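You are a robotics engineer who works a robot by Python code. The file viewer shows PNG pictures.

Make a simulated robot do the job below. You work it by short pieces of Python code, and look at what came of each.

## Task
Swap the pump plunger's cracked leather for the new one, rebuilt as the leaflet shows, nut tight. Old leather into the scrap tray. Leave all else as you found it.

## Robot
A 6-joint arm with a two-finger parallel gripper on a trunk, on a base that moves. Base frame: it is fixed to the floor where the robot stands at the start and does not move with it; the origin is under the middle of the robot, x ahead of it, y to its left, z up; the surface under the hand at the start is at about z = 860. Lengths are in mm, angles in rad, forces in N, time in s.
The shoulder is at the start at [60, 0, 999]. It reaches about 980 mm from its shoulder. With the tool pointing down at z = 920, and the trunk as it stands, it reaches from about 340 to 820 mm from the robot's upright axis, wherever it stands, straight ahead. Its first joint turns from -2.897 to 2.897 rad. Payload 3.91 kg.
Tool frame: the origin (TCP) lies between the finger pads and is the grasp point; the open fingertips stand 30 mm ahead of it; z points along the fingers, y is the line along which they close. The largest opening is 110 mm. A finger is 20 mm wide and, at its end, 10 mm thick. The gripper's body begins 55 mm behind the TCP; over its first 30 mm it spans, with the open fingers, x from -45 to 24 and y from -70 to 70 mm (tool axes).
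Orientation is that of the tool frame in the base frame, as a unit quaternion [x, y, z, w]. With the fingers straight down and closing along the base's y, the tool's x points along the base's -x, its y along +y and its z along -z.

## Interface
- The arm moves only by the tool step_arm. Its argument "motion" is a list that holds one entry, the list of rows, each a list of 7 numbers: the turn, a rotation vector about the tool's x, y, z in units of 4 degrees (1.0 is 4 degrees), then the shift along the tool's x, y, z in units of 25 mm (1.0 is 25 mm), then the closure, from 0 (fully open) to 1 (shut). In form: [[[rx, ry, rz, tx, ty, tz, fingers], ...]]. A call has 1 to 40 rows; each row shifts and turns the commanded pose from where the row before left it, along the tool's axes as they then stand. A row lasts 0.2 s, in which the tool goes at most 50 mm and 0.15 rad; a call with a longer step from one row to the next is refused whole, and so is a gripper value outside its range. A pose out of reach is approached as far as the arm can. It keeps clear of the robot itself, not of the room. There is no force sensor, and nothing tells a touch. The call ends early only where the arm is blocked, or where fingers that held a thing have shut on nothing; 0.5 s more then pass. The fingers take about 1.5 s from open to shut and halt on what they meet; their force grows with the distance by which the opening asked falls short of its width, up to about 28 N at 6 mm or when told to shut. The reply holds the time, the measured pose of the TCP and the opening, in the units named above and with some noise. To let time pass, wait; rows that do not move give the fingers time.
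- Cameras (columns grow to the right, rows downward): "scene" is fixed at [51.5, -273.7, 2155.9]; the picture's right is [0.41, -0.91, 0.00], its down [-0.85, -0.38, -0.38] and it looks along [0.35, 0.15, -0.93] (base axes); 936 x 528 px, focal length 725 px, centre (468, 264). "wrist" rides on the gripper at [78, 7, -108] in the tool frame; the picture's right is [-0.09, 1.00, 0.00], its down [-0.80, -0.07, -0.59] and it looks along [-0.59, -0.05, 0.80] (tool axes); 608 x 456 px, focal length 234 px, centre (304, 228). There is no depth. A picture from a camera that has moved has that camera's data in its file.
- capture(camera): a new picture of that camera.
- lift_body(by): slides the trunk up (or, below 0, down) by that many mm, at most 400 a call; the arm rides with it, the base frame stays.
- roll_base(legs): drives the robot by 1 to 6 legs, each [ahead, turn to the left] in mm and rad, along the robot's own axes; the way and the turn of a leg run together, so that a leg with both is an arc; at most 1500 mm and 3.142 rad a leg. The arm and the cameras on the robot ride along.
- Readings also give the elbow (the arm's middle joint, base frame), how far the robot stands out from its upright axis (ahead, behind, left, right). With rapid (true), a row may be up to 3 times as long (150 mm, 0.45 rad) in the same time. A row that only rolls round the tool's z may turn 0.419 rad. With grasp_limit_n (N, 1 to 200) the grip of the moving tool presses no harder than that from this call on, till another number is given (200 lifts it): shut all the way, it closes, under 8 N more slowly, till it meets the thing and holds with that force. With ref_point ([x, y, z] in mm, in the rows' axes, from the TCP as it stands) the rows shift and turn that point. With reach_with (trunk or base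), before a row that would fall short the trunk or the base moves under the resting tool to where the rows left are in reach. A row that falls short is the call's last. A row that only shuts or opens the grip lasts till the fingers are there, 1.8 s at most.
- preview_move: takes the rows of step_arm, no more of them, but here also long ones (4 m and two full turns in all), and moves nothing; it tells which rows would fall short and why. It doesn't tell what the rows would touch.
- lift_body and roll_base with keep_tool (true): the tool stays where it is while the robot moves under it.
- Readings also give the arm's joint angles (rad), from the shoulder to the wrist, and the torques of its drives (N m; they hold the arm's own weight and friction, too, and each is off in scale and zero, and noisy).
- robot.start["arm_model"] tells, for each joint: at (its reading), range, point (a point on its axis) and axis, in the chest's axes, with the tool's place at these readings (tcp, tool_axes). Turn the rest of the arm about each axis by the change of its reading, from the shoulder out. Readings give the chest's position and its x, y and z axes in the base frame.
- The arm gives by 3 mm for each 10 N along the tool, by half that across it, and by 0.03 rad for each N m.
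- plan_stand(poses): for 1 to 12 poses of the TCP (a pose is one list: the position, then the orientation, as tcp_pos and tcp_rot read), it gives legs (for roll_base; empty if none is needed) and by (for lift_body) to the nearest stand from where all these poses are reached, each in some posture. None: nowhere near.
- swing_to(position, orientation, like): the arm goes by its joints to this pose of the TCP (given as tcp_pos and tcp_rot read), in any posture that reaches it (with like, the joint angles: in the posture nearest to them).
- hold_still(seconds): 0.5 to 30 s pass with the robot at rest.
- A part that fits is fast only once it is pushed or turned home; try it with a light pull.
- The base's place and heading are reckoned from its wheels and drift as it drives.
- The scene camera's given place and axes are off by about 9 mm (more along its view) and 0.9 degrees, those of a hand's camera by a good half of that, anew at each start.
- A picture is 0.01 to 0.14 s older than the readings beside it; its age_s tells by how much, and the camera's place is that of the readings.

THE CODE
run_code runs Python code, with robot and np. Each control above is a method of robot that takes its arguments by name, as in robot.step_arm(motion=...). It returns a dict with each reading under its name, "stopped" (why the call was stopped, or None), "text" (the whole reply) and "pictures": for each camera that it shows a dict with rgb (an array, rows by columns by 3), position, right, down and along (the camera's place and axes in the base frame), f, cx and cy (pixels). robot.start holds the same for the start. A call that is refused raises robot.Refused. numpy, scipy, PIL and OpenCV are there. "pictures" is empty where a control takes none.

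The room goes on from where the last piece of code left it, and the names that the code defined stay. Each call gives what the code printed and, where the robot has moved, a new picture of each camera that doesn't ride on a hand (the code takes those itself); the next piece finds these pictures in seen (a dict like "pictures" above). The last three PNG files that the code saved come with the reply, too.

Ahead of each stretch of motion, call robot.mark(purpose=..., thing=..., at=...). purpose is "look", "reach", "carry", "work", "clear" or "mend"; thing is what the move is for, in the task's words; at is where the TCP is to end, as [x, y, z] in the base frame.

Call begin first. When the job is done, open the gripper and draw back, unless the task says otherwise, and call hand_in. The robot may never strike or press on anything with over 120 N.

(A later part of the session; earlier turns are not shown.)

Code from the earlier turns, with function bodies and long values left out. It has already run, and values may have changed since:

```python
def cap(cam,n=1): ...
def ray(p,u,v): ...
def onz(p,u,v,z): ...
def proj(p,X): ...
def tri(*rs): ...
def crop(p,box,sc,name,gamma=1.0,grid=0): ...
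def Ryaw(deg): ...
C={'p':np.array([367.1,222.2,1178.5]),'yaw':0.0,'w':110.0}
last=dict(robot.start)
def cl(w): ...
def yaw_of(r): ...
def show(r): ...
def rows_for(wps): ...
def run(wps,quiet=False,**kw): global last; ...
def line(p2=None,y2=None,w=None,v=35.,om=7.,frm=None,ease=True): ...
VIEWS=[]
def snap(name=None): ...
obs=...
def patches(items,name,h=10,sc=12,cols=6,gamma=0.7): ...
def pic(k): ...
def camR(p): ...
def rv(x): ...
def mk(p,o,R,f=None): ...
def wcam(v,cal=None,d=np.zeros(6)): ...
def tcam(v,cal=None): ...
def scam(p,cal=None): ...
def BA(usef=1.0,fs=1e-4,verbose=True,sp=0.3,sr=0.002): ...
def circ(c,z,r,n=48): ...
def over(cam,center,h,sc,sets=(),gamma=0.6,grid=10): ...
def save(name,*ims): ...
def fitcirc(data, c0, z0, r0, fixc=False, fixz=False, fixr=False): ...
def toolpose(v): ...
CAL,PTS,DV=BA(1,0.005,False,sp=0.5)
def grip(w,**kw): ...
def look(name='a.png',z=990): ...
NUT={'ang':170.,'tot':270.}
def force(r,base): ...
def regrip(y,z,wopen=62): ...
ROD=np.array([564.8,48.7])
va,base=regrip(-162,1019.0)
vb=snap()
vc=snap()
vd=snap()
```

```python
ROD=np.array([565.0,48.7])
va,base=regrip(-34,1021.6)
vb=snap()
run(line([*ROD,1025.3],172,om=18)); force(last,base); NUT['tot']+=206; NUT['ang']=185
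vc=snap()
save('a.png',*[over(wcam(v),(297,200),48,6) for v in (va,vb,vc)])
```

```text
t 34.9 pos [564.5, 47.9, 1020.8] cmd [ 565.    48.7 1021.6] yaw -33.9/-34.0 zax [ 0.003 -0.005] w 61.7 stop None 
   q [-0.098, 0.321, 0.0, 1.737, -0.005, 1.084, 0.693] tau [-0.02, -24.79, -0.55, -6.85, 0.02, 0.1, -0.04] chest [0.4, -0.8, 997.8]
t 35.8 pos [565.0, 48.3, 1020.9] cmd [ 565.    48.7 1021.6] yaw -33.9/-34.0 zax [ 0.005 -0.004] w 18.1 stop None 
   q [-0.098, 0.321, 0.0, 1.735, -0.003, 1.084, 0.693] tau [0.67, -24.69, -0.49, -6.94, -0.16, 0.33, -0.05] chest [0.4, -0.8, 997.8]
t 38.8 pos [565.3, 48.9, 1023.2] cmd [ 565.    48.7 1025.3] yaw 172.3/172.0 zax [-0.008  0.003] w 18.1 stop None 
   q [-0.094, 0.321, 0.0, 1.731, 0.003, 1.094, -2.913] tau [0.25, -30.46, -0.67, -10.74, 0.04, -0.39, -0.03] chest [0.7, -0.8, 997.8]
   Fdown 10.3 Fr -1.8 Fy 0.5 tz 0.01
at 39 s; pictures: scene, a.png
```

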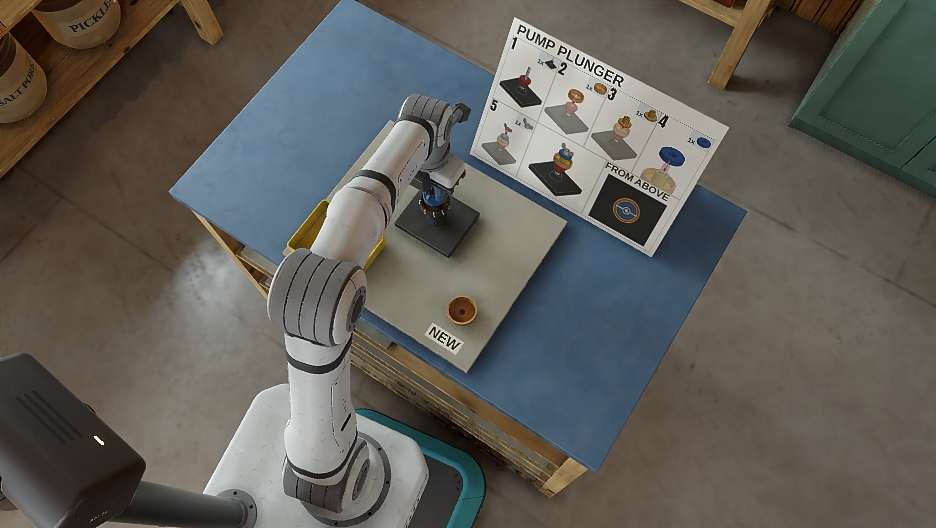

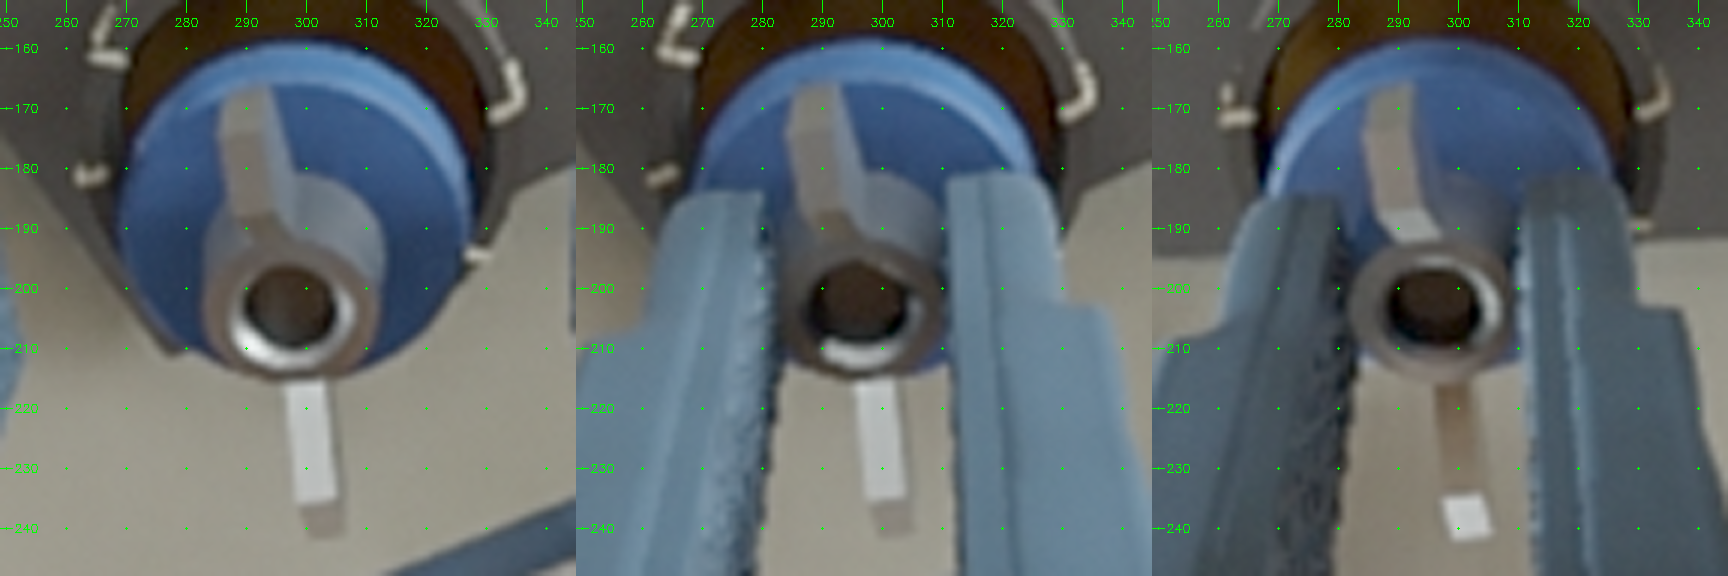

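```python
NUT={'ang':174,'tot':994}
va,base=regrip(-165,1022.0)
vb=snap()
run(line([*ROD,1025.8],172,om=20)); force(last,base); NUT['tot']+=337; NUT['ang']=151
vc=snap()
save('a.png',*[over(wcam(v),(297,200),48,6) for v in (va,vb,vc)])
```

```text
t 43.4 pos [566.1, 48.6, 1021.9] cmd [ 565.    48.7 1022. ] yaw -165.3/-165.0 zax [-0.004  0.003] w 62.0 stop None 
   q [-0.094, 0.323, 0.0, 1.731, 0.003, 1.091, 2.976] tau [0.08, -25.61, -0.57, -6.84, -0.09, 0.01, -0.07] chest [0.4, -0.8, 997.8]
t 44.6 pos [566.4, 48.9, 1022.2] cmd [ 565.    48.7 1022. ] yaw -165.3/-165.0 zax [-0.004  0.003] w 17.3 stop None 
   q [-0.094, 0.325, 0.0, 1.73, 0.003, 1.093, 2.976] tau [0.69, -24.5, -0.33, -7.02, -0.11, 0.02, -0.03] chest [0.3, -0.8, 997.8]
t 48.6 pos [565.6, 49.2, 1024.1] cmd [ 565.    48.7 1025.8] yaw 172.1/172.0 zax [ 0.002 -0.   ] w 17.4 stop None 
   q [-0.096, 0.319, 0.0, 1.731, 0.0, 1.089, -2.906] tau [-0.03, -29.09, -0.28, -9.41, -0.08, -0.02, 0.02] chest [0.4, -0.8, 997.9]
   Fdown 7.1 Fr -0.2 Fy -0.2 tz 0.09
at 49 s; pictures: scene, a.png
```

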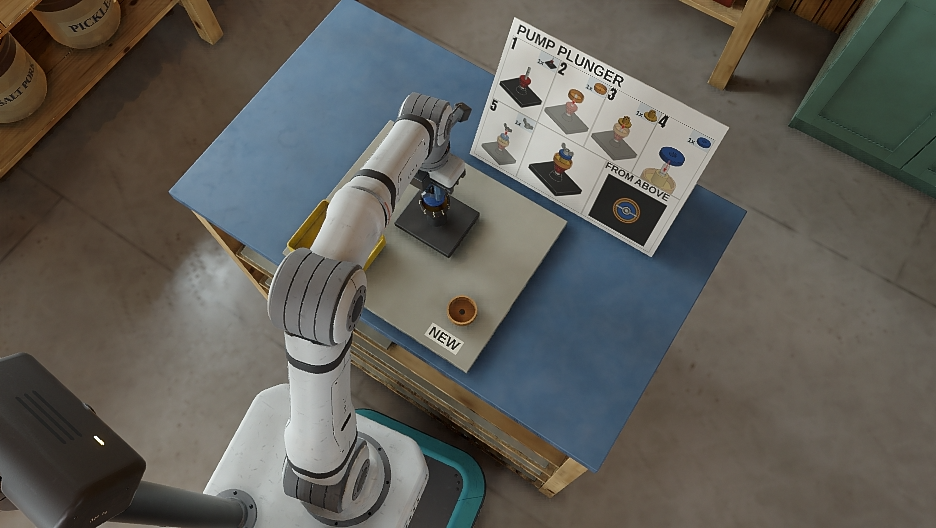

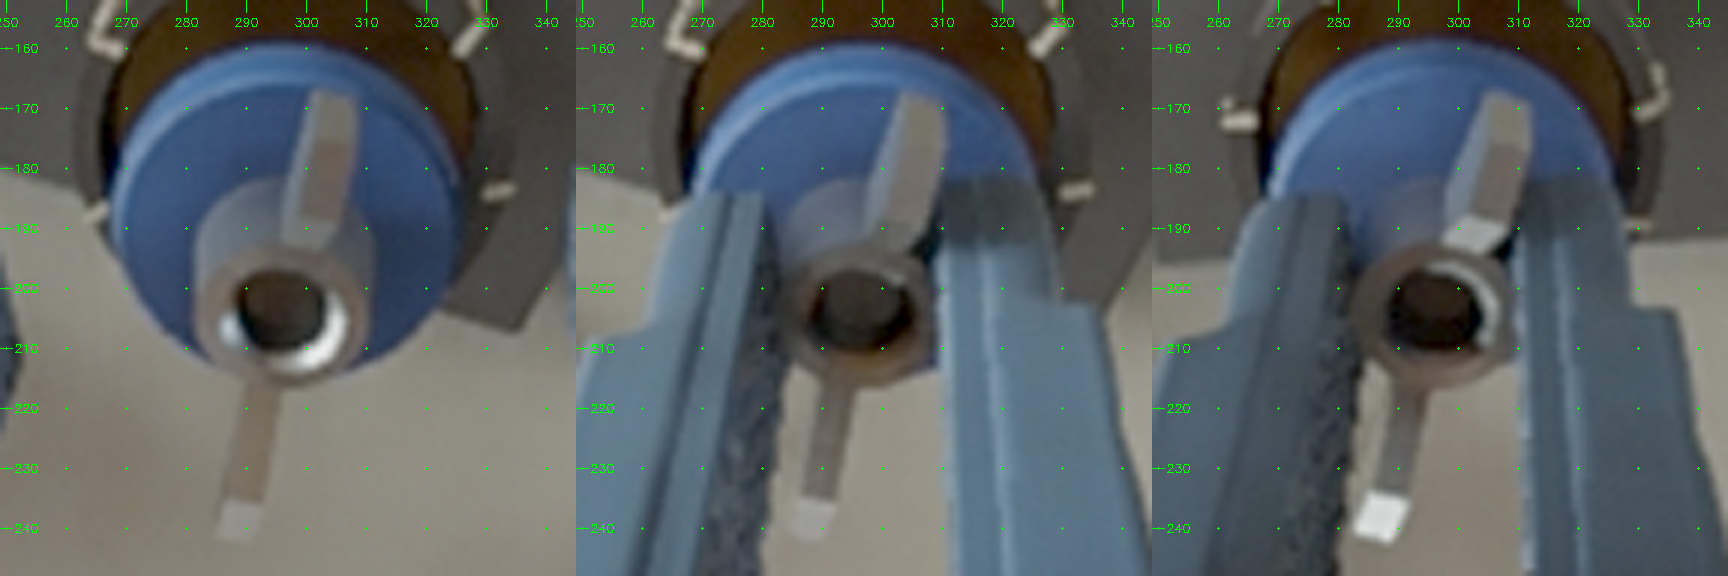

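```python
NUT={'ang':148,'tot':1328}
va,base=regrip(-47,1024.0)
vb=snap()
run(line([*ROD,1027.0],172,om=20)); force(last,base); NUT['tot']+=219; NUT['ang']=187
vc=snap()
save('a.png',*[over(wcam(v),(297,200),48,6) for v in (va,vb,vc)])
```

```text
t 52.2 pos [564.9, 48.9, 1024.4] cmd [ 565.    48.7 1024. ] yaw -47.1/-47.0 zax [ 0.003 -0.003] w 61.9 stop None 
   q [-0.096, 0.321, 0.0, 1.73, -0.003, 1.091, 0.922] tau [0.5, -23.77, -0.9, -7.1, 0.05, 0.19, -0.06] chest [0.1, -0.9, 997.8]
t 53.1 pos [564.6, 49.4, 1024.6] cmd [ 565.    48.7 1024. ] yaw -47.2/-47.0 zax [ 0.001 -0.003] w 17.3 stop None 
   q [-0.098, 0.319, 0.0, 1.731, -0.003, 1.091, 0.923] tau [-0.16, -24.17, -0.74, -7.29, -0.03, 0.2, -0.02] chest [0.3, -0.9, 997.8]
t 56.0 pos [563.8, 48.9, 1027.5] cmd [ 565.    48.7 1027. ] yaw 172.3/172.0 zax [0.002 0.002] w 17.2 stop None 
   q [-0.096, 0.316, 0.0, 1.726, 0.002, 1.098, -2.911] tau [0.52, -25.64, -0.58, -7.03, 0.04, -0.03, 0.03] chest [0.2, -0.9, 997.8]
   Fdown 1.8 Fr -0.3 Fy 0.0 tz 0.09
at 56 s; pictures: scene, a.png
```

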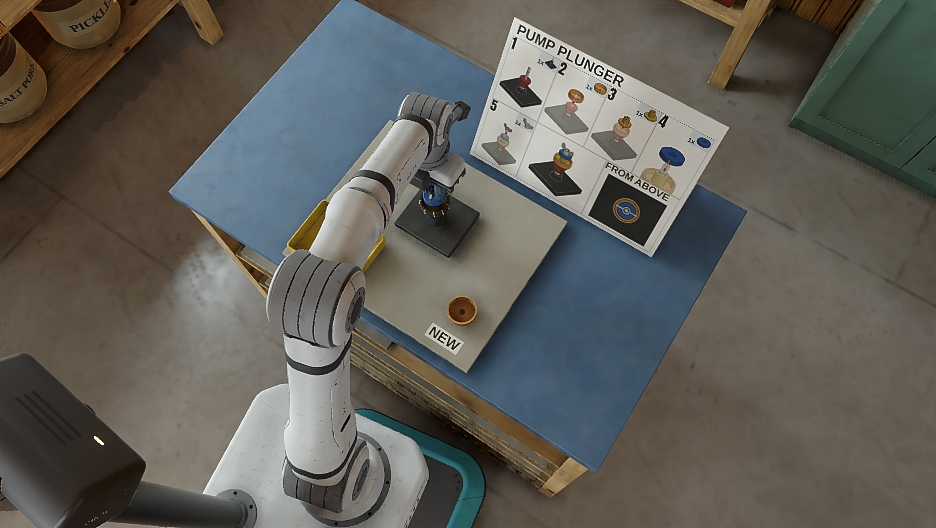

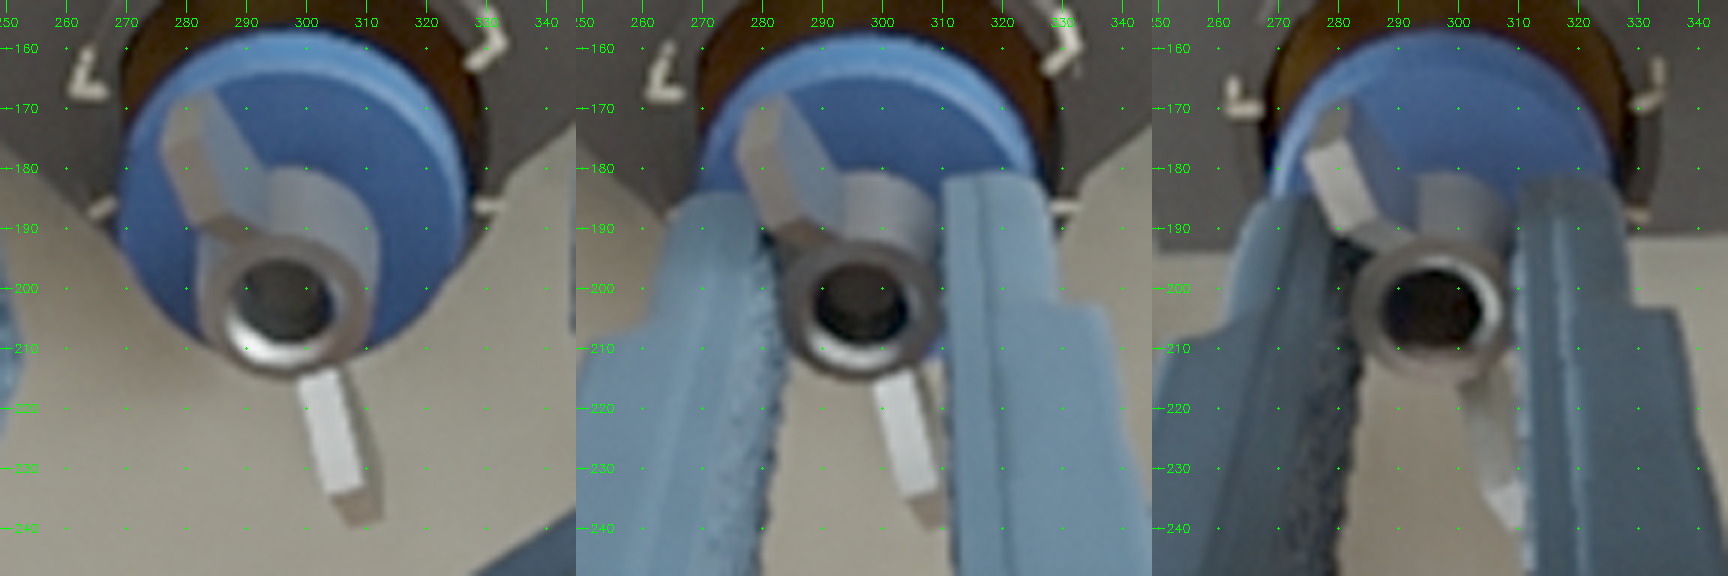

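```python
robot.mark(purpose='carry',thing='wing nut',at=[*ROD,1050])
run(line([*ROD,1031.0])); force(last,base)
vd=snap()
if last['joint torques'][1]>-27.5:
    run(line([*ROD,1050.0],v=12)); force(last,base)
ve=snap('v.png')
save('a.png',*[over(wcam(v),(297,190),55,7) for v in (vd,ve)])
```

```text
t 56.5 pos [564.0, 47.6, 1030.8] cmd [ 565.    48.7 1031. ] yaw 172.0/172.0 zax [0.    0.002] w 17.2 stop None 
   q [-0.094, 0.311, 0.0, 1.723, 0.002, 1.107, -2.909] tau [0.01, -24.25, -0.6, -7.45, -0.02, 0.08, 0.01] chest [0.2, -0.9, 997.8]
   Fdown 0.8 Fr -0.4 Fy -1.0 tz 0.07
t 57.3 pos [564.4, 48.5, 1048.8] cmd [ 565.    48.7 1050. ] yaw 172.0/172.0 zax [0.    0.002] w 17.2 stop None 
   q [-0.096, 0.295, 0.0, 1.691, 0.002, 1.154, -2.908] tau [0.32, -24.11, -0.56, -7.7, 0.02, 0.15, -0.06] chest [0.4, -0.9, 997.8]
   Fdown 1.0 Fr -0.3 Fy -0.4 tz 0.00
at 57 s; pictures: scene, v.png, a.png
```

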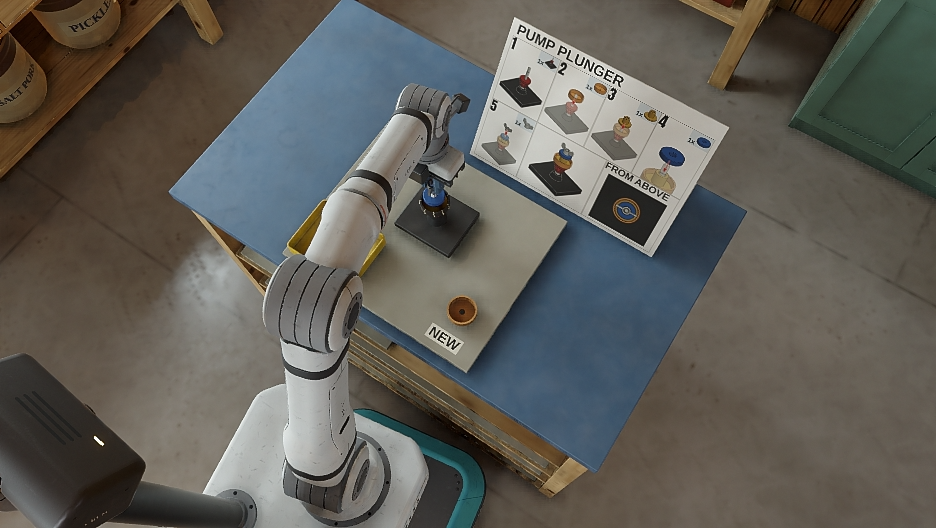

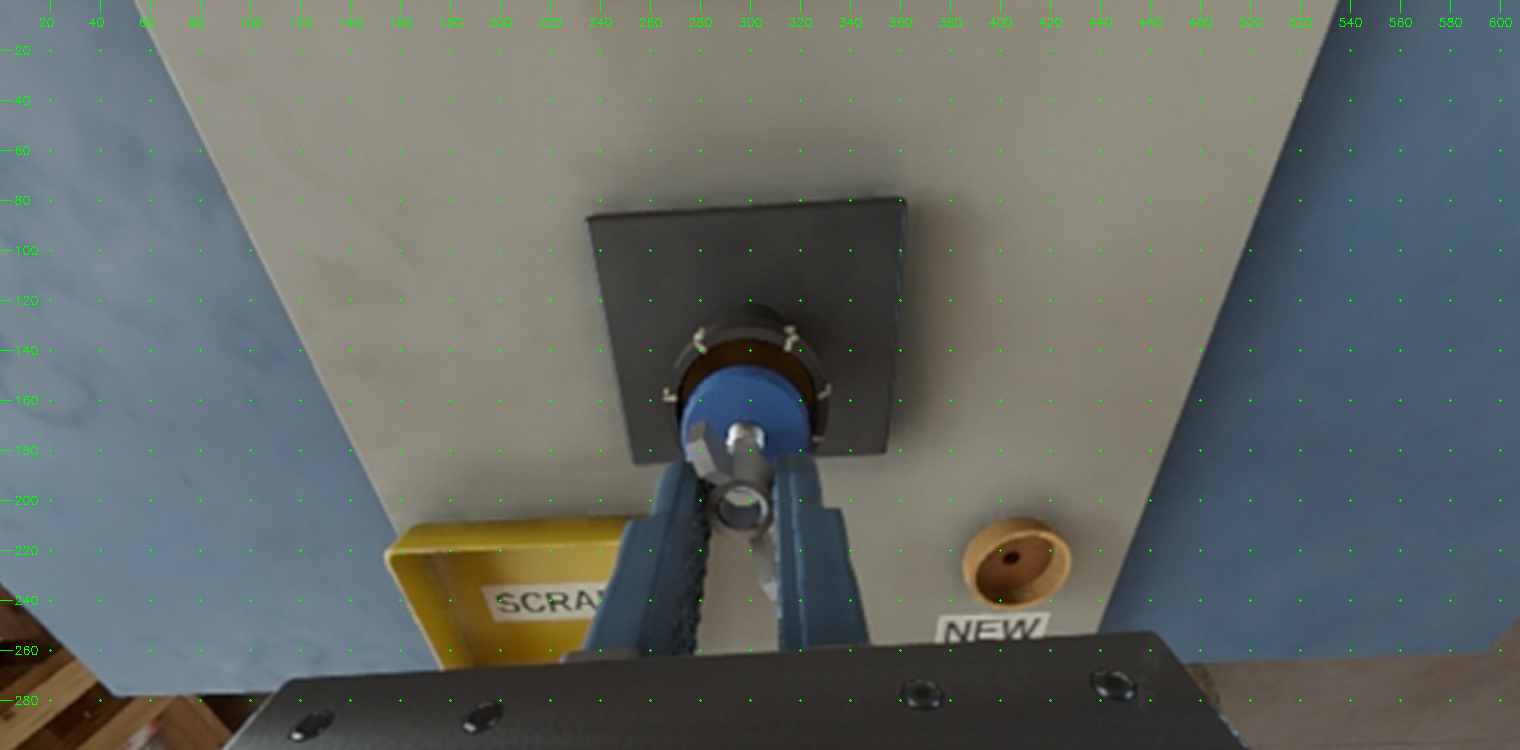

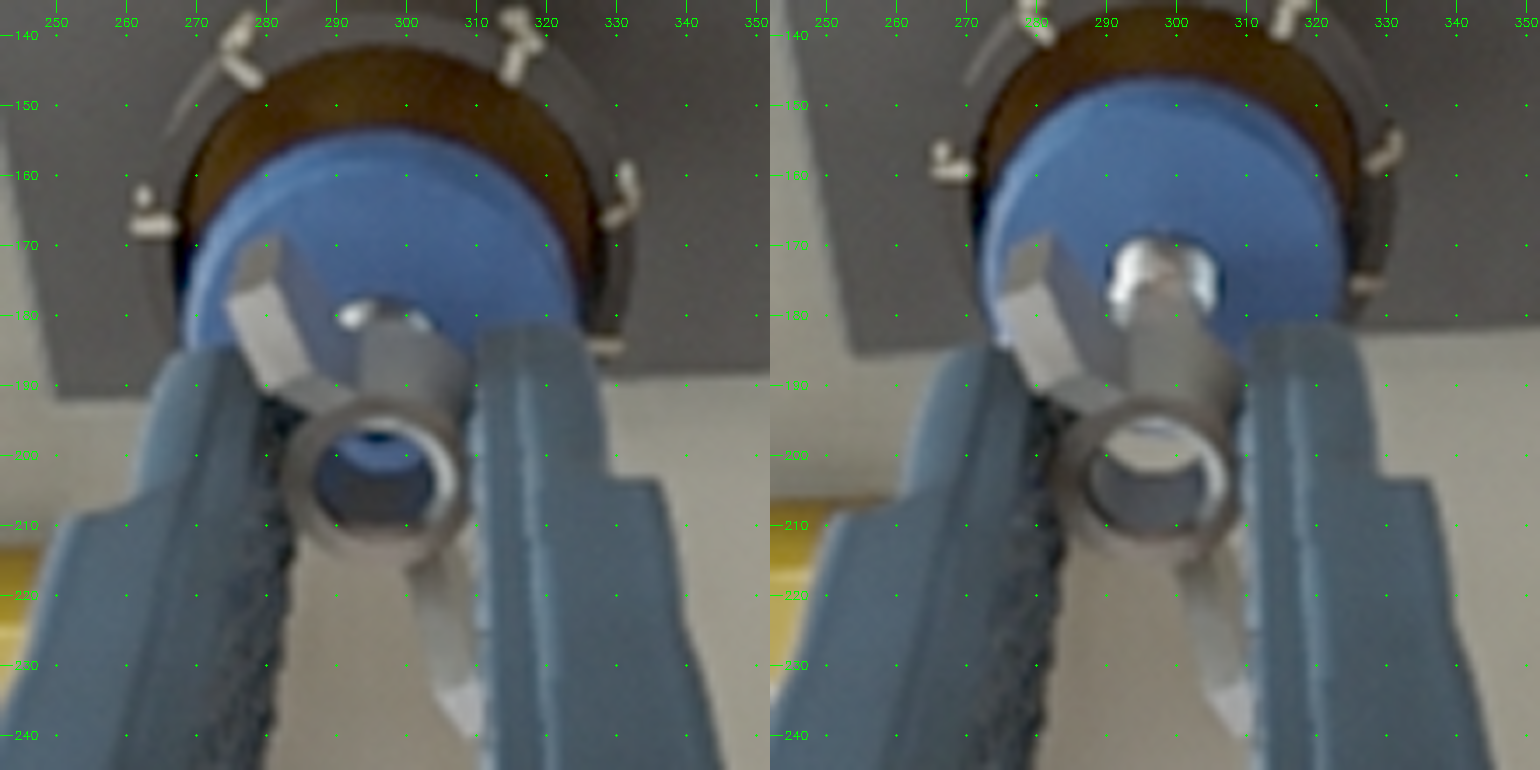

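```python
def path(pts,y2=None,w=None,v=35.,rad=40.,vend=8.,yfrac=0.8):
    # rounded polyline from the commanded pose, eased at both ends
    P=[C['p'].copy()]+[np.array(p,float) for p in pts]; w=C['w'] if w is None else w; y1=C['yaw']; y2=y1 if y2 is None else y2
    D=[P[0]]
    for i in range(1,len(P)-1):
        la,lb=np.linalg.norm(P[i]-P[i-1]),np.linalg.norm(P[i+1]-P[i])
        rr=rad[i-1] if hasattr(rad,'__len__') else rad
        a=P[i]+(P[i-1]-P[i])/la*min(rr,la*(0.5 if i>1 else 0.999)); b=P[i]+(P[i+1]-P[i])/lb*min(rr,lb*(0.5 if i<len(P)-2 else 0.999))
        D+=[(1-t)**2*a+2*t*(1-t)*P[i]+t*t*b for t in np.linspace(0,1,20)]
    D=np.array(D+[P[-1]]); s=np.r_[0,np.cumsum(np.linalg.norm(np.diff(D,axis=0),axis=1))]; L=s[-1]
    for n in range(1,41):
        k=np.arange(n); st=np.minimum(v,np.minimum(10+12*k,vend+9*k[::-1]))
        if st.sum()>=L:
            u=np.cumsum(st)/st.sum(); ys=y1+(y2-y1)*np.minimum(1,(k+1)/max(1,n*yfrac))
            if np.abs(np.diff(np.r_[y1,ys])).max()<=20: break
    return [(np.array([np.interp(a*L,s,D[:,j]) for j in range(3)]),float(y),w) for a,y in zip(u,ys)]
def fz(r,base):
    d=np.array(r['joint torques'])-np.array(base['joint torques'])
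    p=np.array(r['tcp_pos'])-[0,0,30]; e=np.array(r['elbow']); rr=np.hypot(p[0]-60,p[1]); re=np.hypot(e[0]-60,e[1])*np.sign(e[0]-60)
    A=np.array([[-rr/1e3,(998-p[2])/1e3],[-(rr-re)/1e3,(e[2]-p[2])/1e3],[0,0.235]]); w=np.array([1/0.4,1/0.3,1/0.1])
    f=np.linalg.lstsq(A*w[:,None],d[[1,3,5]]*w,rcond=None)[0]
    print('   press %.1f Fr %.1f Ft %.1f tz %.2f'%(-f[0],f[1],d[0]/rr*1e3,d[6])); return -f[0]
PN=np.array([570,-100.])
robot.mark(purpose='carry',thing='wing nut',at=[*PN,903])
run(path([[*PN,1050],[*PN,912]],150,rad=70)); base=last; snap('v.png')
run(line([*PN,903],v=5)); fz(last,base); v=snap()
save('a.png',*[over(wcam(v),(297,200),48,8) for v in VIEWS[-2:]])
```

```text
t 59.9 pos [569.9, -100.7, 912.0] cmd [ 570. -100.  912.] yaw 150.0/150.0 zax [-0.006 -0.   ] w 17.1 stop None 
   q [0.194, 0.482, 0.0, 1.817, -0.002, 0.846, -2.81] tau [0.73, -27.95, -0.4, -6.43, 0.04, 0.14, -0.04] chest [0.3, -0.9, 997.8]
t 60.8 pos [571.0, -100.3, 904.2] cmd [ 570. -100.  903.] yaw 150.0/150.0 zax [-0.004  0.001] w 17.1 stop None 
   q [0.194, 0.494, 0.0, 1.824, -0.002, 0.827, -2.812] tau [0.48, -26.83, -0.4, -5.77, -0.06, 0.08, -0.03] chest [0.3, -0.9, 997.8]
   press 2.3 Fr -0.2 Ft -0.5 tz 0.01
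at 61 s; pictures: scene, v.png, a.png
```

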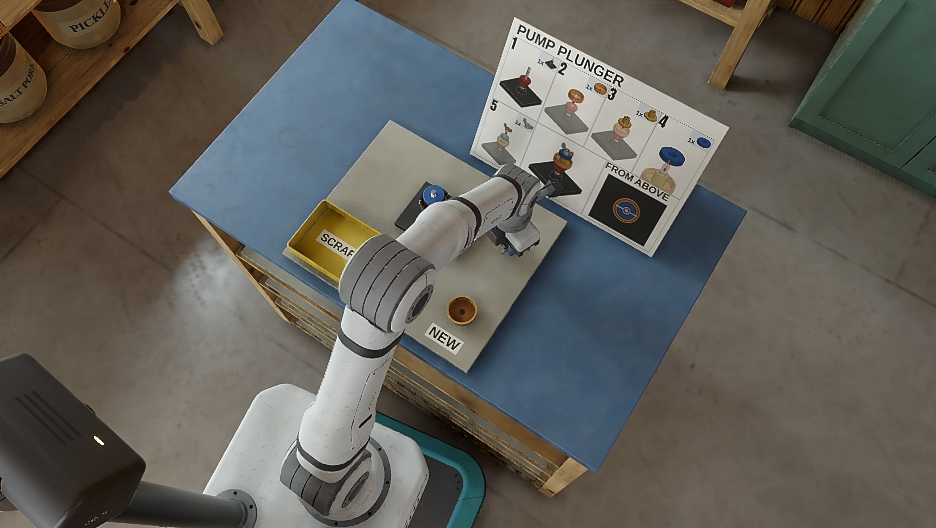

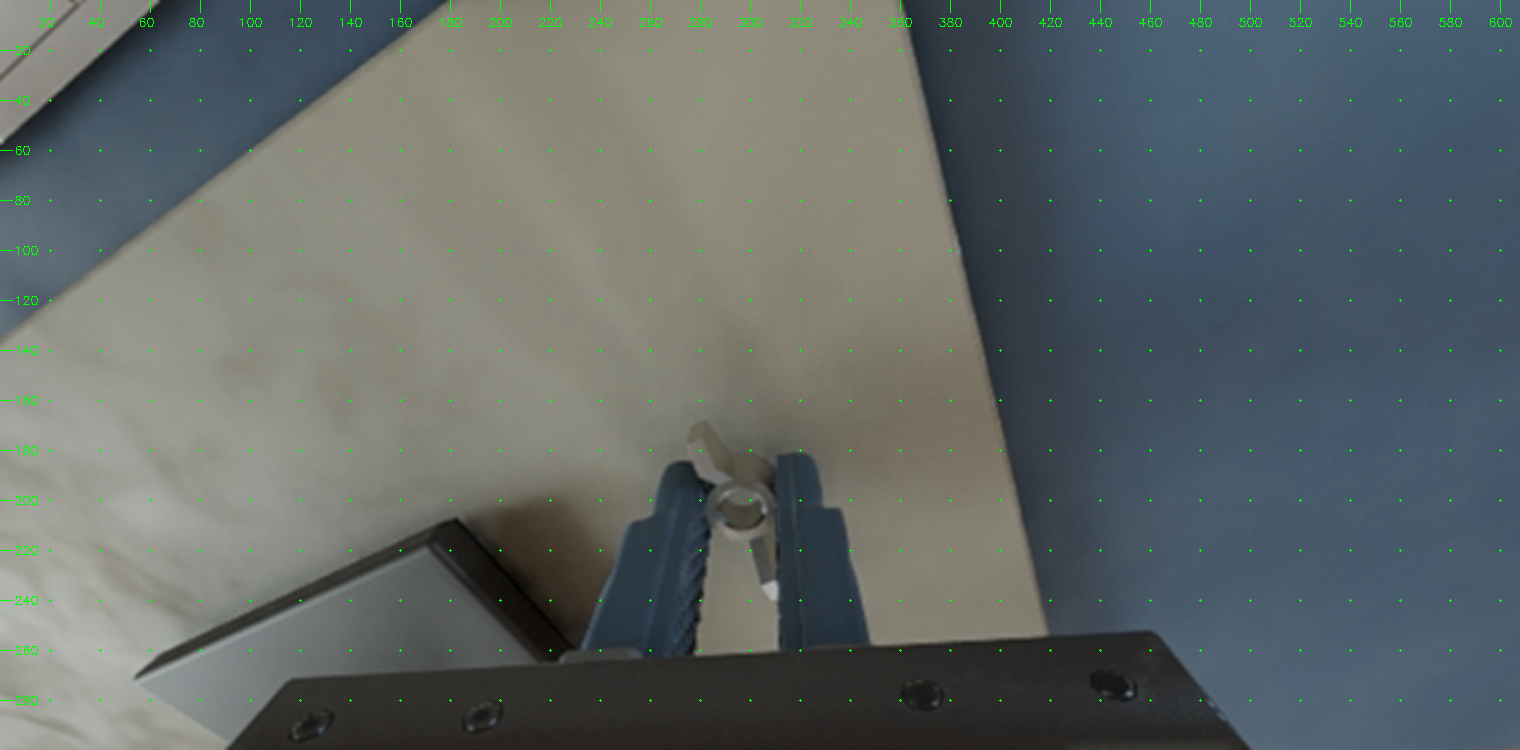

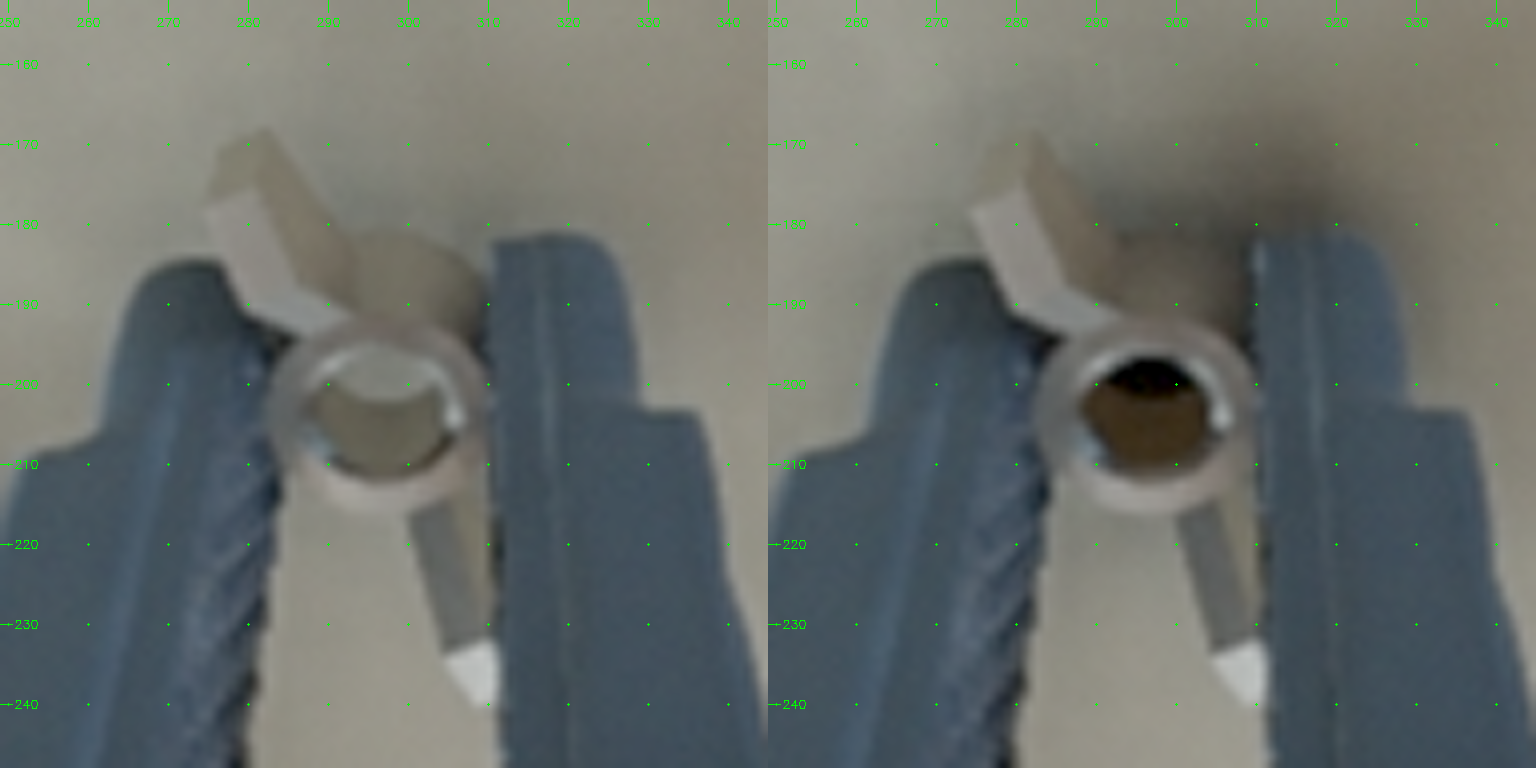

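```python
robot.mark(purpose='clear',thing='wing nut',at=[*PN,903])
grip(56); vn=snap()
robot.mark(purpose='reach',thing='blue washer',at=[*ROD,1006])
run(path([[*PN,1050],[*ROD,1050],[*ROD,1030]],150,rad=[70,15])); v=snap('v.png'); c=wcam(v)
sets=[circ(ROD,984,20),circ(ROD,974,20),circ(ROD,995,5,24),circ(ROD,984,5,24)]
save('a.png',over(wcam(vn),(297,200),48,8),over(c,(297,180),48,8,sets))
c3=wcam(VIEWS[3],d=DV[3]);c1=wcam(VIEWS[1],d=DV[1]);c0=wcam(VIEWS[0],d=DV[0])
fitcirc([(c3,[(297,147),(310,150),(285,150.5)]),(c1,[(325,206.5),(333,208.5),(316,209.5)]),(c0,[(213,246.3),(220,248.3),(207,248)])],np.array([564.4,47.6]),975,20,fixc=True,fixr=True)
```

```text
t 61.7 pos [571.1, -100.3, 903.9] cmd [ 570. -100.  903.] yaw 150.0/150.0 zax [-0.004  0.001] w 56.1 stop None 
   q [0.194, 0.496, 0.0, 1.824, -0.002, 0.827, -2.812] tau [0.12, -28.44, -0.69, -6.07, -0.06, 0.08, 0.04] chest [0.4, -0.9, 997.8]
t 64.3 pos [564.7, 48.3, 1031.1] cmd [ 565.    48.7 1030. ] yaw 150.0/150.0 zax [-0.006 -0.   ] w 56.1 stop None 
   q [-0.096, 0.316, 0.0, 1.721, 0.0, 1.112, -2.522] tau [0.58, -25.42, -0.87, -7.38, 0.01, -0.02, -0.04] chest [0.4, -0.9, 997.8]
circle [564.4   47.6  974.24  20.  ] rms 0.69
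at 64 s; pictures: scene, v.png, a.png
```

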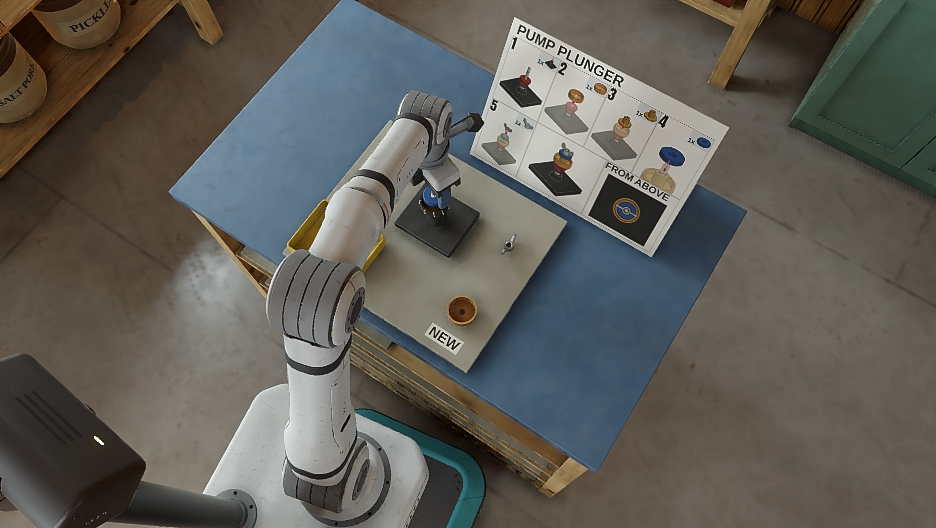

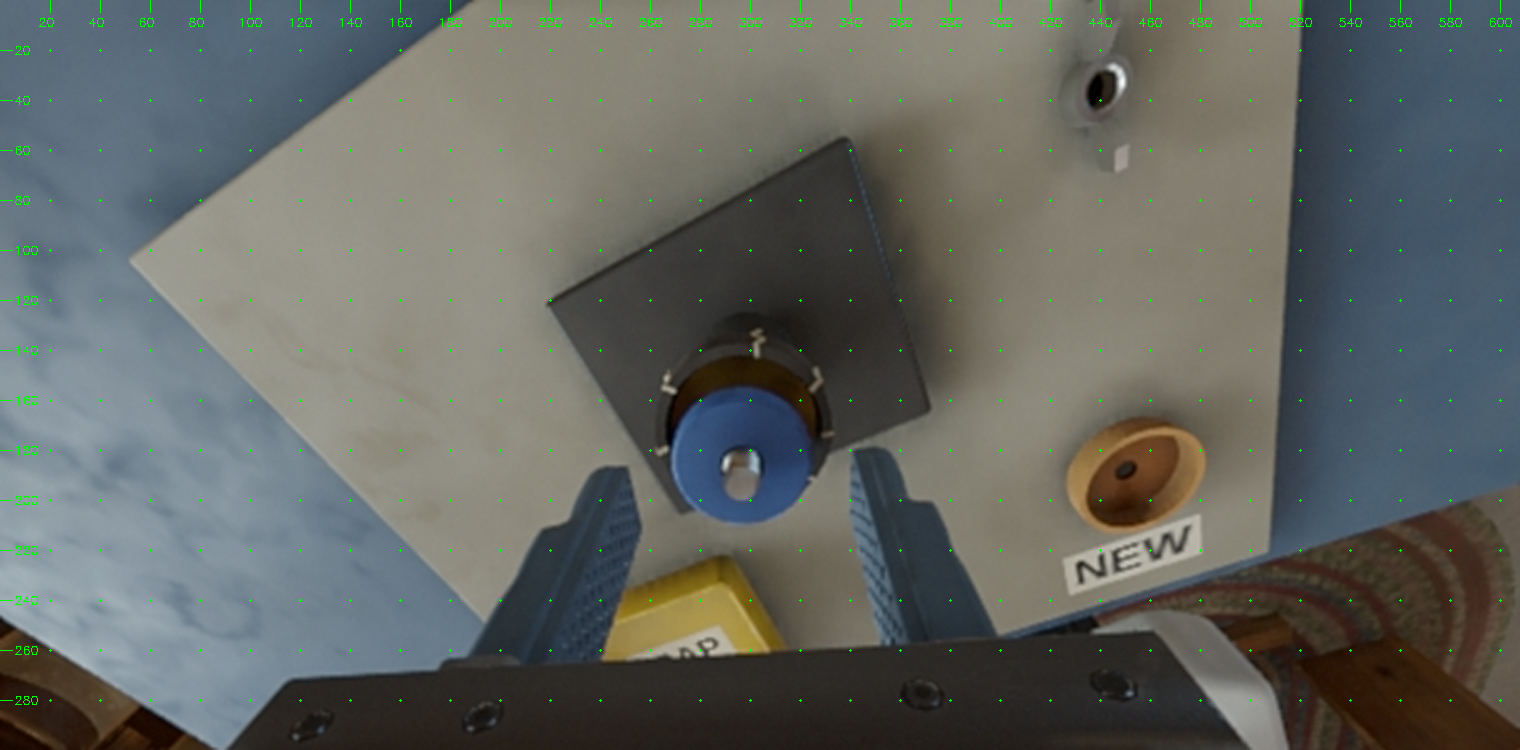

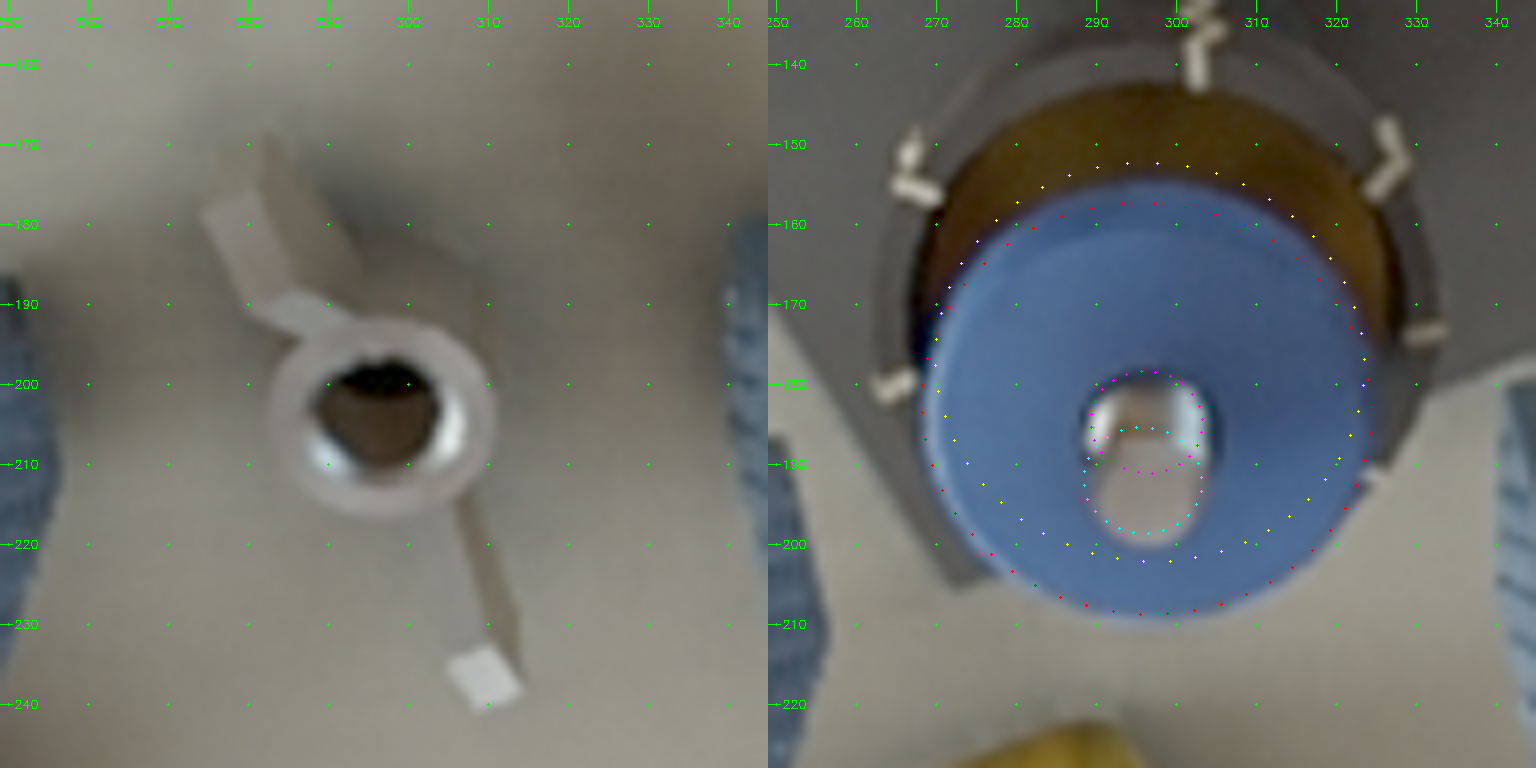

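```python
k=len(VIEWS)-1; KW=k
obs[k]={'mFL':(51.6,104),'mNR':(507.3,220.5),'pFL':(218.5,121.8),'pFR':(339.5,54.8),'pNR':(372.3,163.5),'pNL':(272.8,206),'N3':(425,222.8),'N2':(427.3,238),'N1':(480.2,222),'N4':(480.5,205.7),'rod':(296.8,193.3),'hole':(450.3,187.6)}
patches([(pic(k),f'{k} {n}',uv) for n,uv in obs[k].items()],'b.png')
CAL,PTS,DV=BA(1,0.005,True,sp=0.5); print(DV[k])
```

```text
cost 41.556339907170944 cal [-3.3641  4.5746  2.1822  0.0056  0.0062 -0.0063 -2.3313 -1.0714 -1.1761  0.0158  0.0185 -0.0037 -0.0017 -0.6518] sd [0.4625 0.2897 0.588  0.0013 0.0024 0.0021 5.1619 5.1742 4.703  0.004  0.0038 0.0025 0.0034 0.1076]
0 {'pNL': (-0.4, 0.3), 'pFL': (0.3, -0.1), 'mNR': (-0.2, 0.2), 'mNL': (-0.1, 0.2), 'N1': (0.1, -0.2), 'N2': (0.0, 0.2), 'N3': (0.5, 0.0), 'N4': (-0.3, -0.3), 'S1': (0.0, 0.3), 'S2': (-0.1, -0.5), 'hole': (0.3, 0.3)}
1 {'pNL': (0.2, -1.1), 'pFL': (0.4, -0.1), 'pNR': (-0.1, 0.2), 'mNR': (-0.2, 0.2), 'mFL': (0.2, 0.2), 'N1': (-0.1, 0.6), 'N2': (0.4, -0.5), 'N3': (0.1, -0.3), 'N4': (-0.0, 0.0), 'S1': (-0.0, -0.1), 'S2': (-0.2, 0.4), 'rod': (-0.3, 0.0)}
2 {'pNL': (-0.5, 0.5), 'pFL': (-0.2, -0.5), 'pNR': (0.3, -0.2), 'pFR': (-0.0, -0.3), 'N2': (-0.2, 0.2), 'N3': (-0.1, 0.4), 'N1': (0.1, -0.2), 'S1': (0.2, -0.1), 'S2': (-0.1, -0.3), 'rod': (0.0, 0.1)}
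S {'pNL': (-0.1, -0.3), 'pNR': (0.2, 0.2), 'pFR': (-0.0, 0.1), 'mNR': (0.2, -0.4), 'mNL': (-0.2, 0.2), 'mFL': (-0.2, -0.0), 'hole': (0.2, 0.3), 'rod': (0.2, -0.2), 'N1': (-0.6, 0.1), 'N2': (-0.2, 0.4), 'N3': (0.4, -0.1), 'N4': (-0.3, -0.0), 'S1': (-0.0, 0.2), 'S2': (0.5, -0.2)}
3 {'pNL': (0.2, 0.4), 'pFL': (0.3, 0.6), 'pFR': (-0.1, 0.3), 'N2': (0.1, 0.1), 'N3': (0.1, 0.2), 'N4': (0.2, -0.1), 'N1': (-0.2, -0.2), 'S1': (-0.2, 0.1), 'S2': (0.0, -0.2), 'rod': (-0.0, -0.2)}
30 {'mFL': (0.2, -0.0), 'mNR': (-0.1, 0.5), 'pFL': (0.2, 0.1), 'pFR': (-0.1, -0.1), 'pNR': (-0.1, 0.3), 'pNL': (-0.8, -0.4), 'N3': (0.1, 0.3), 'N2': (0.2, -0.3), 'N1': (0.1, -0.5), 'N4': (-0.2, -0.4), 'rod': (-0.1, 0.1), 'hole': (0.1, 0.2)}
f 0 [[-0.0, -0.1], [-0.9, 0.2], [0.2, -0.4], [-0.2, -0.1]]
f 2 [[-0.1, -0.0], [0.6, -0.0], [-0.1, -0.2], [-0.5, -0.1]]
f 3 [[0.4, 0.3], [1.0, 0.1], [0.2, 0.4], [-0.5, 0.1]]
N1 [333.2 -94.  871. ] [0.8 0.8 1.2]
N2 [345.7 -25.1 871. ] [0.8 0.6 1.2]
N3 [373.4 -30.4 870.6] [0.7 0.6 1.2]
N4 [361.4 -99.1 871.1] [0.8 0.8 1.2]
S1 [417.9 158.8 876.3] [0.6 0.5 1.1]
S2 [445.3 154.  875.2] [0.6 0.5 1.1]
hole [412.2 -72.5 874. ] [1.  0.9 1.6]
mFL [736.  235.6 870.7] [1.  1.  1.2]
mNL [385.1 295.8 870.8] [0.9 0.9 1.2]
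mNR [ 312.2 -125.2  870.2] [0.9 0.9 1.2]
pFL [627.6 101.7 887.3] [0.6 0.5 1.8]
pFR [606.5 -23.3 887.3] [0.6 0.7 1.9]
pNL [522.3 119.7 886.4] [0.5 0.5 1.5]
pNR [501.2  -5.5 886.3] [0.7 0.7 1.7]
rod [564.3  48.3 995.6] [0.3 0.3 0.6]
[-0.02495991 -0.04187293 -0.39325341 -0.0011173   0.0002789   0.00144535]
at 64 s; pictures: b.png
```

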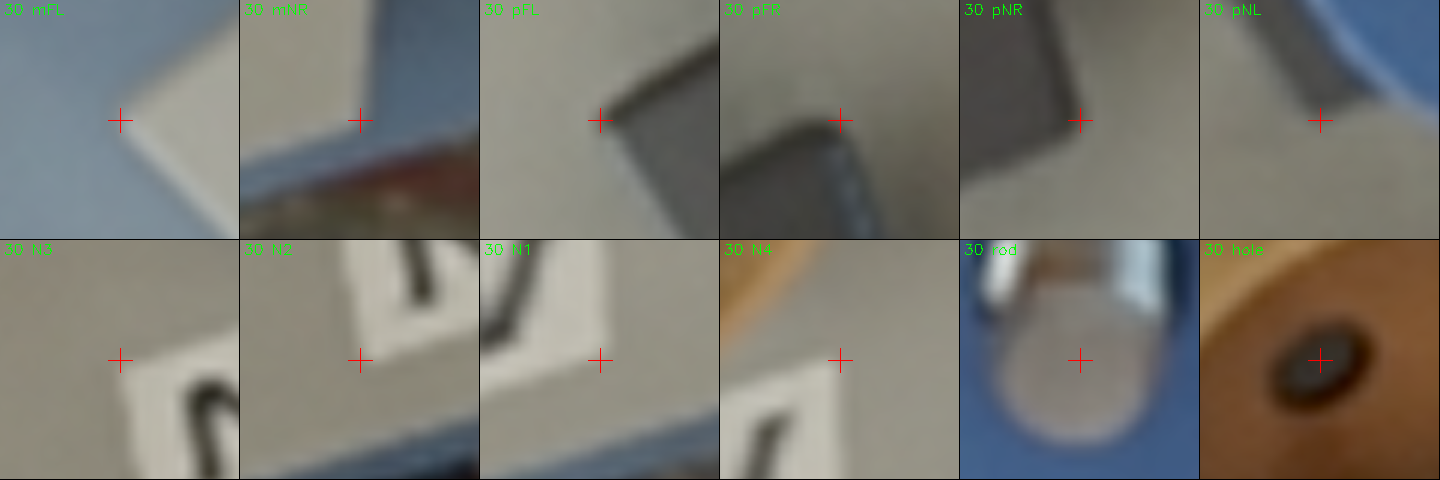

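```python
ROD=np.array([564.5,48.4])
run(line([*ROD,1006.5],v=12)); base=last; va=snap()
grip(0); vb=snap(); GW=last
robot.mark(purpose='carry',thing='blue washer',at=[*ROD,1040])
run(line([*ROD,1040],v=10)); fz(last,base); vc=snap(); VW=(va,vb,vc)
save('a.png',*[over(wcam(v),(297,190),52,5.5) for v in (va,vb,vc)])
```

```text
t 65.3 pos [565.0, 48.5, 1006.4] cmd [ 564.5   48.4 1006.5] yaw 150.0/150.0 zax [-0.006 -0.   ] w 56.1 stop None 
   q [-0.096, 0.339, 0.0, 1.756, 0.0, 1.052, -2.522] tau [-0.08, -26.24, -0.62, -6.67, -0.05, -0.02, 0.01] chest [0.4, -0.8, 997.8]
t 66.3 pos [565.0, 49.7, 1006.9] cmd [ 564.5   48.4 1006.5] yaw 150.0/150.0 zax [-0.006 -0.   ] w 36.2 stop None 
   q [-0.096, 0.339, 0.0, 1.754, 0.0, 1.054, -2.522] tau [0.21, -25.34, -0.59, -7.05, -0.04, 0.1, -0.05] chest [0.4, -0.9, 997.8]
t 67.7 pos [565.5, 49.6, 1039.9] cmd [ 564.5   48.4 1040. ] yaw 150.0/150.0 zax [-0.006 -0.   ] w 36.2 stop None 
   q [-0.096, 0.307, 0.0, 1.703, 0.0, 1.134, -2.522] tau [0.09, -24.77, -0.72, -7.59, -0.03, 0.19, -0.05] chest [0.4, -0.9, 997.8]
   press 0.3 Fr 0.1 Ft 0.3 tz -0.06
at 68 s; pictures: scene, a.png
```

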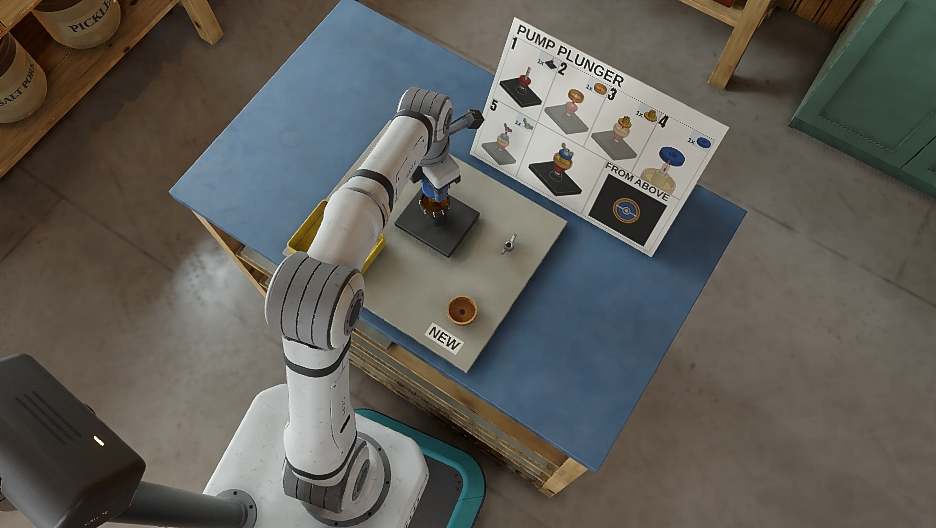

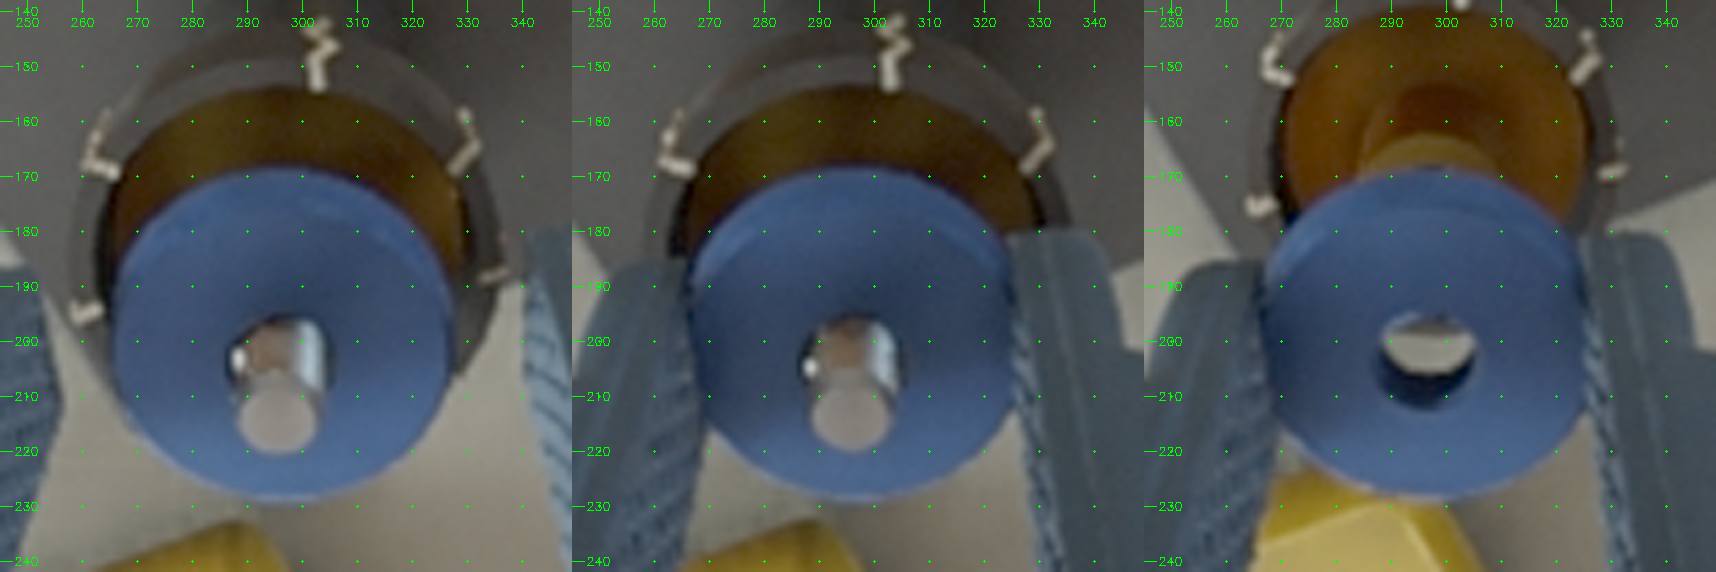

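```python
PW=np.array([493,-92.])
robot.mark(purpose='carry',thing='blue washer',at=[*PW,902])
run(path([[*PW,1042],[*PW,910]],150,rad=60)); base=last; snap('v.png')
run(line([*PW,902],v=5)); fz(last,base); v=snap()
save('a.png',*[over(wcam(v),(297,200),48,8) for v in VIEWS[-2:]])
```

```text
t 70.2 pos [493.6, -92.5, 909.8] cmd [493. -92. 910.] yaw 150.0/150.0 zax [-0.006 -0.   ] w 36.2 stop None 
   q [0.209, 0.337, 0.0, 2.07, -0.002, 0.74, -2.826] tau [-0.44, -22.71, -0.6, -5.64, -0.06, 0.02, 0.02] chest [0.4, -0.9, 997.8]
t 71.2 pos [494.2, -92.1, 901.5] cmd [493. -92. 902.] yaw 150.0/150.0 zax [-0.006 -0.   ] w 36.2 stop None 
   q [0.208, 0.347, 0.0, 2.077, -0.002, 0.719, -2.824] tau [-0.09, -23.6, -0.52, -5.14, 0.0, 0.03, 0.02] chest [0.2, -0.9, 997.8]
   press -0.9 Fr 0.5 Ft 0.8 tz 0.00
at 71 s; pictures: scene, v.png, a.png
```

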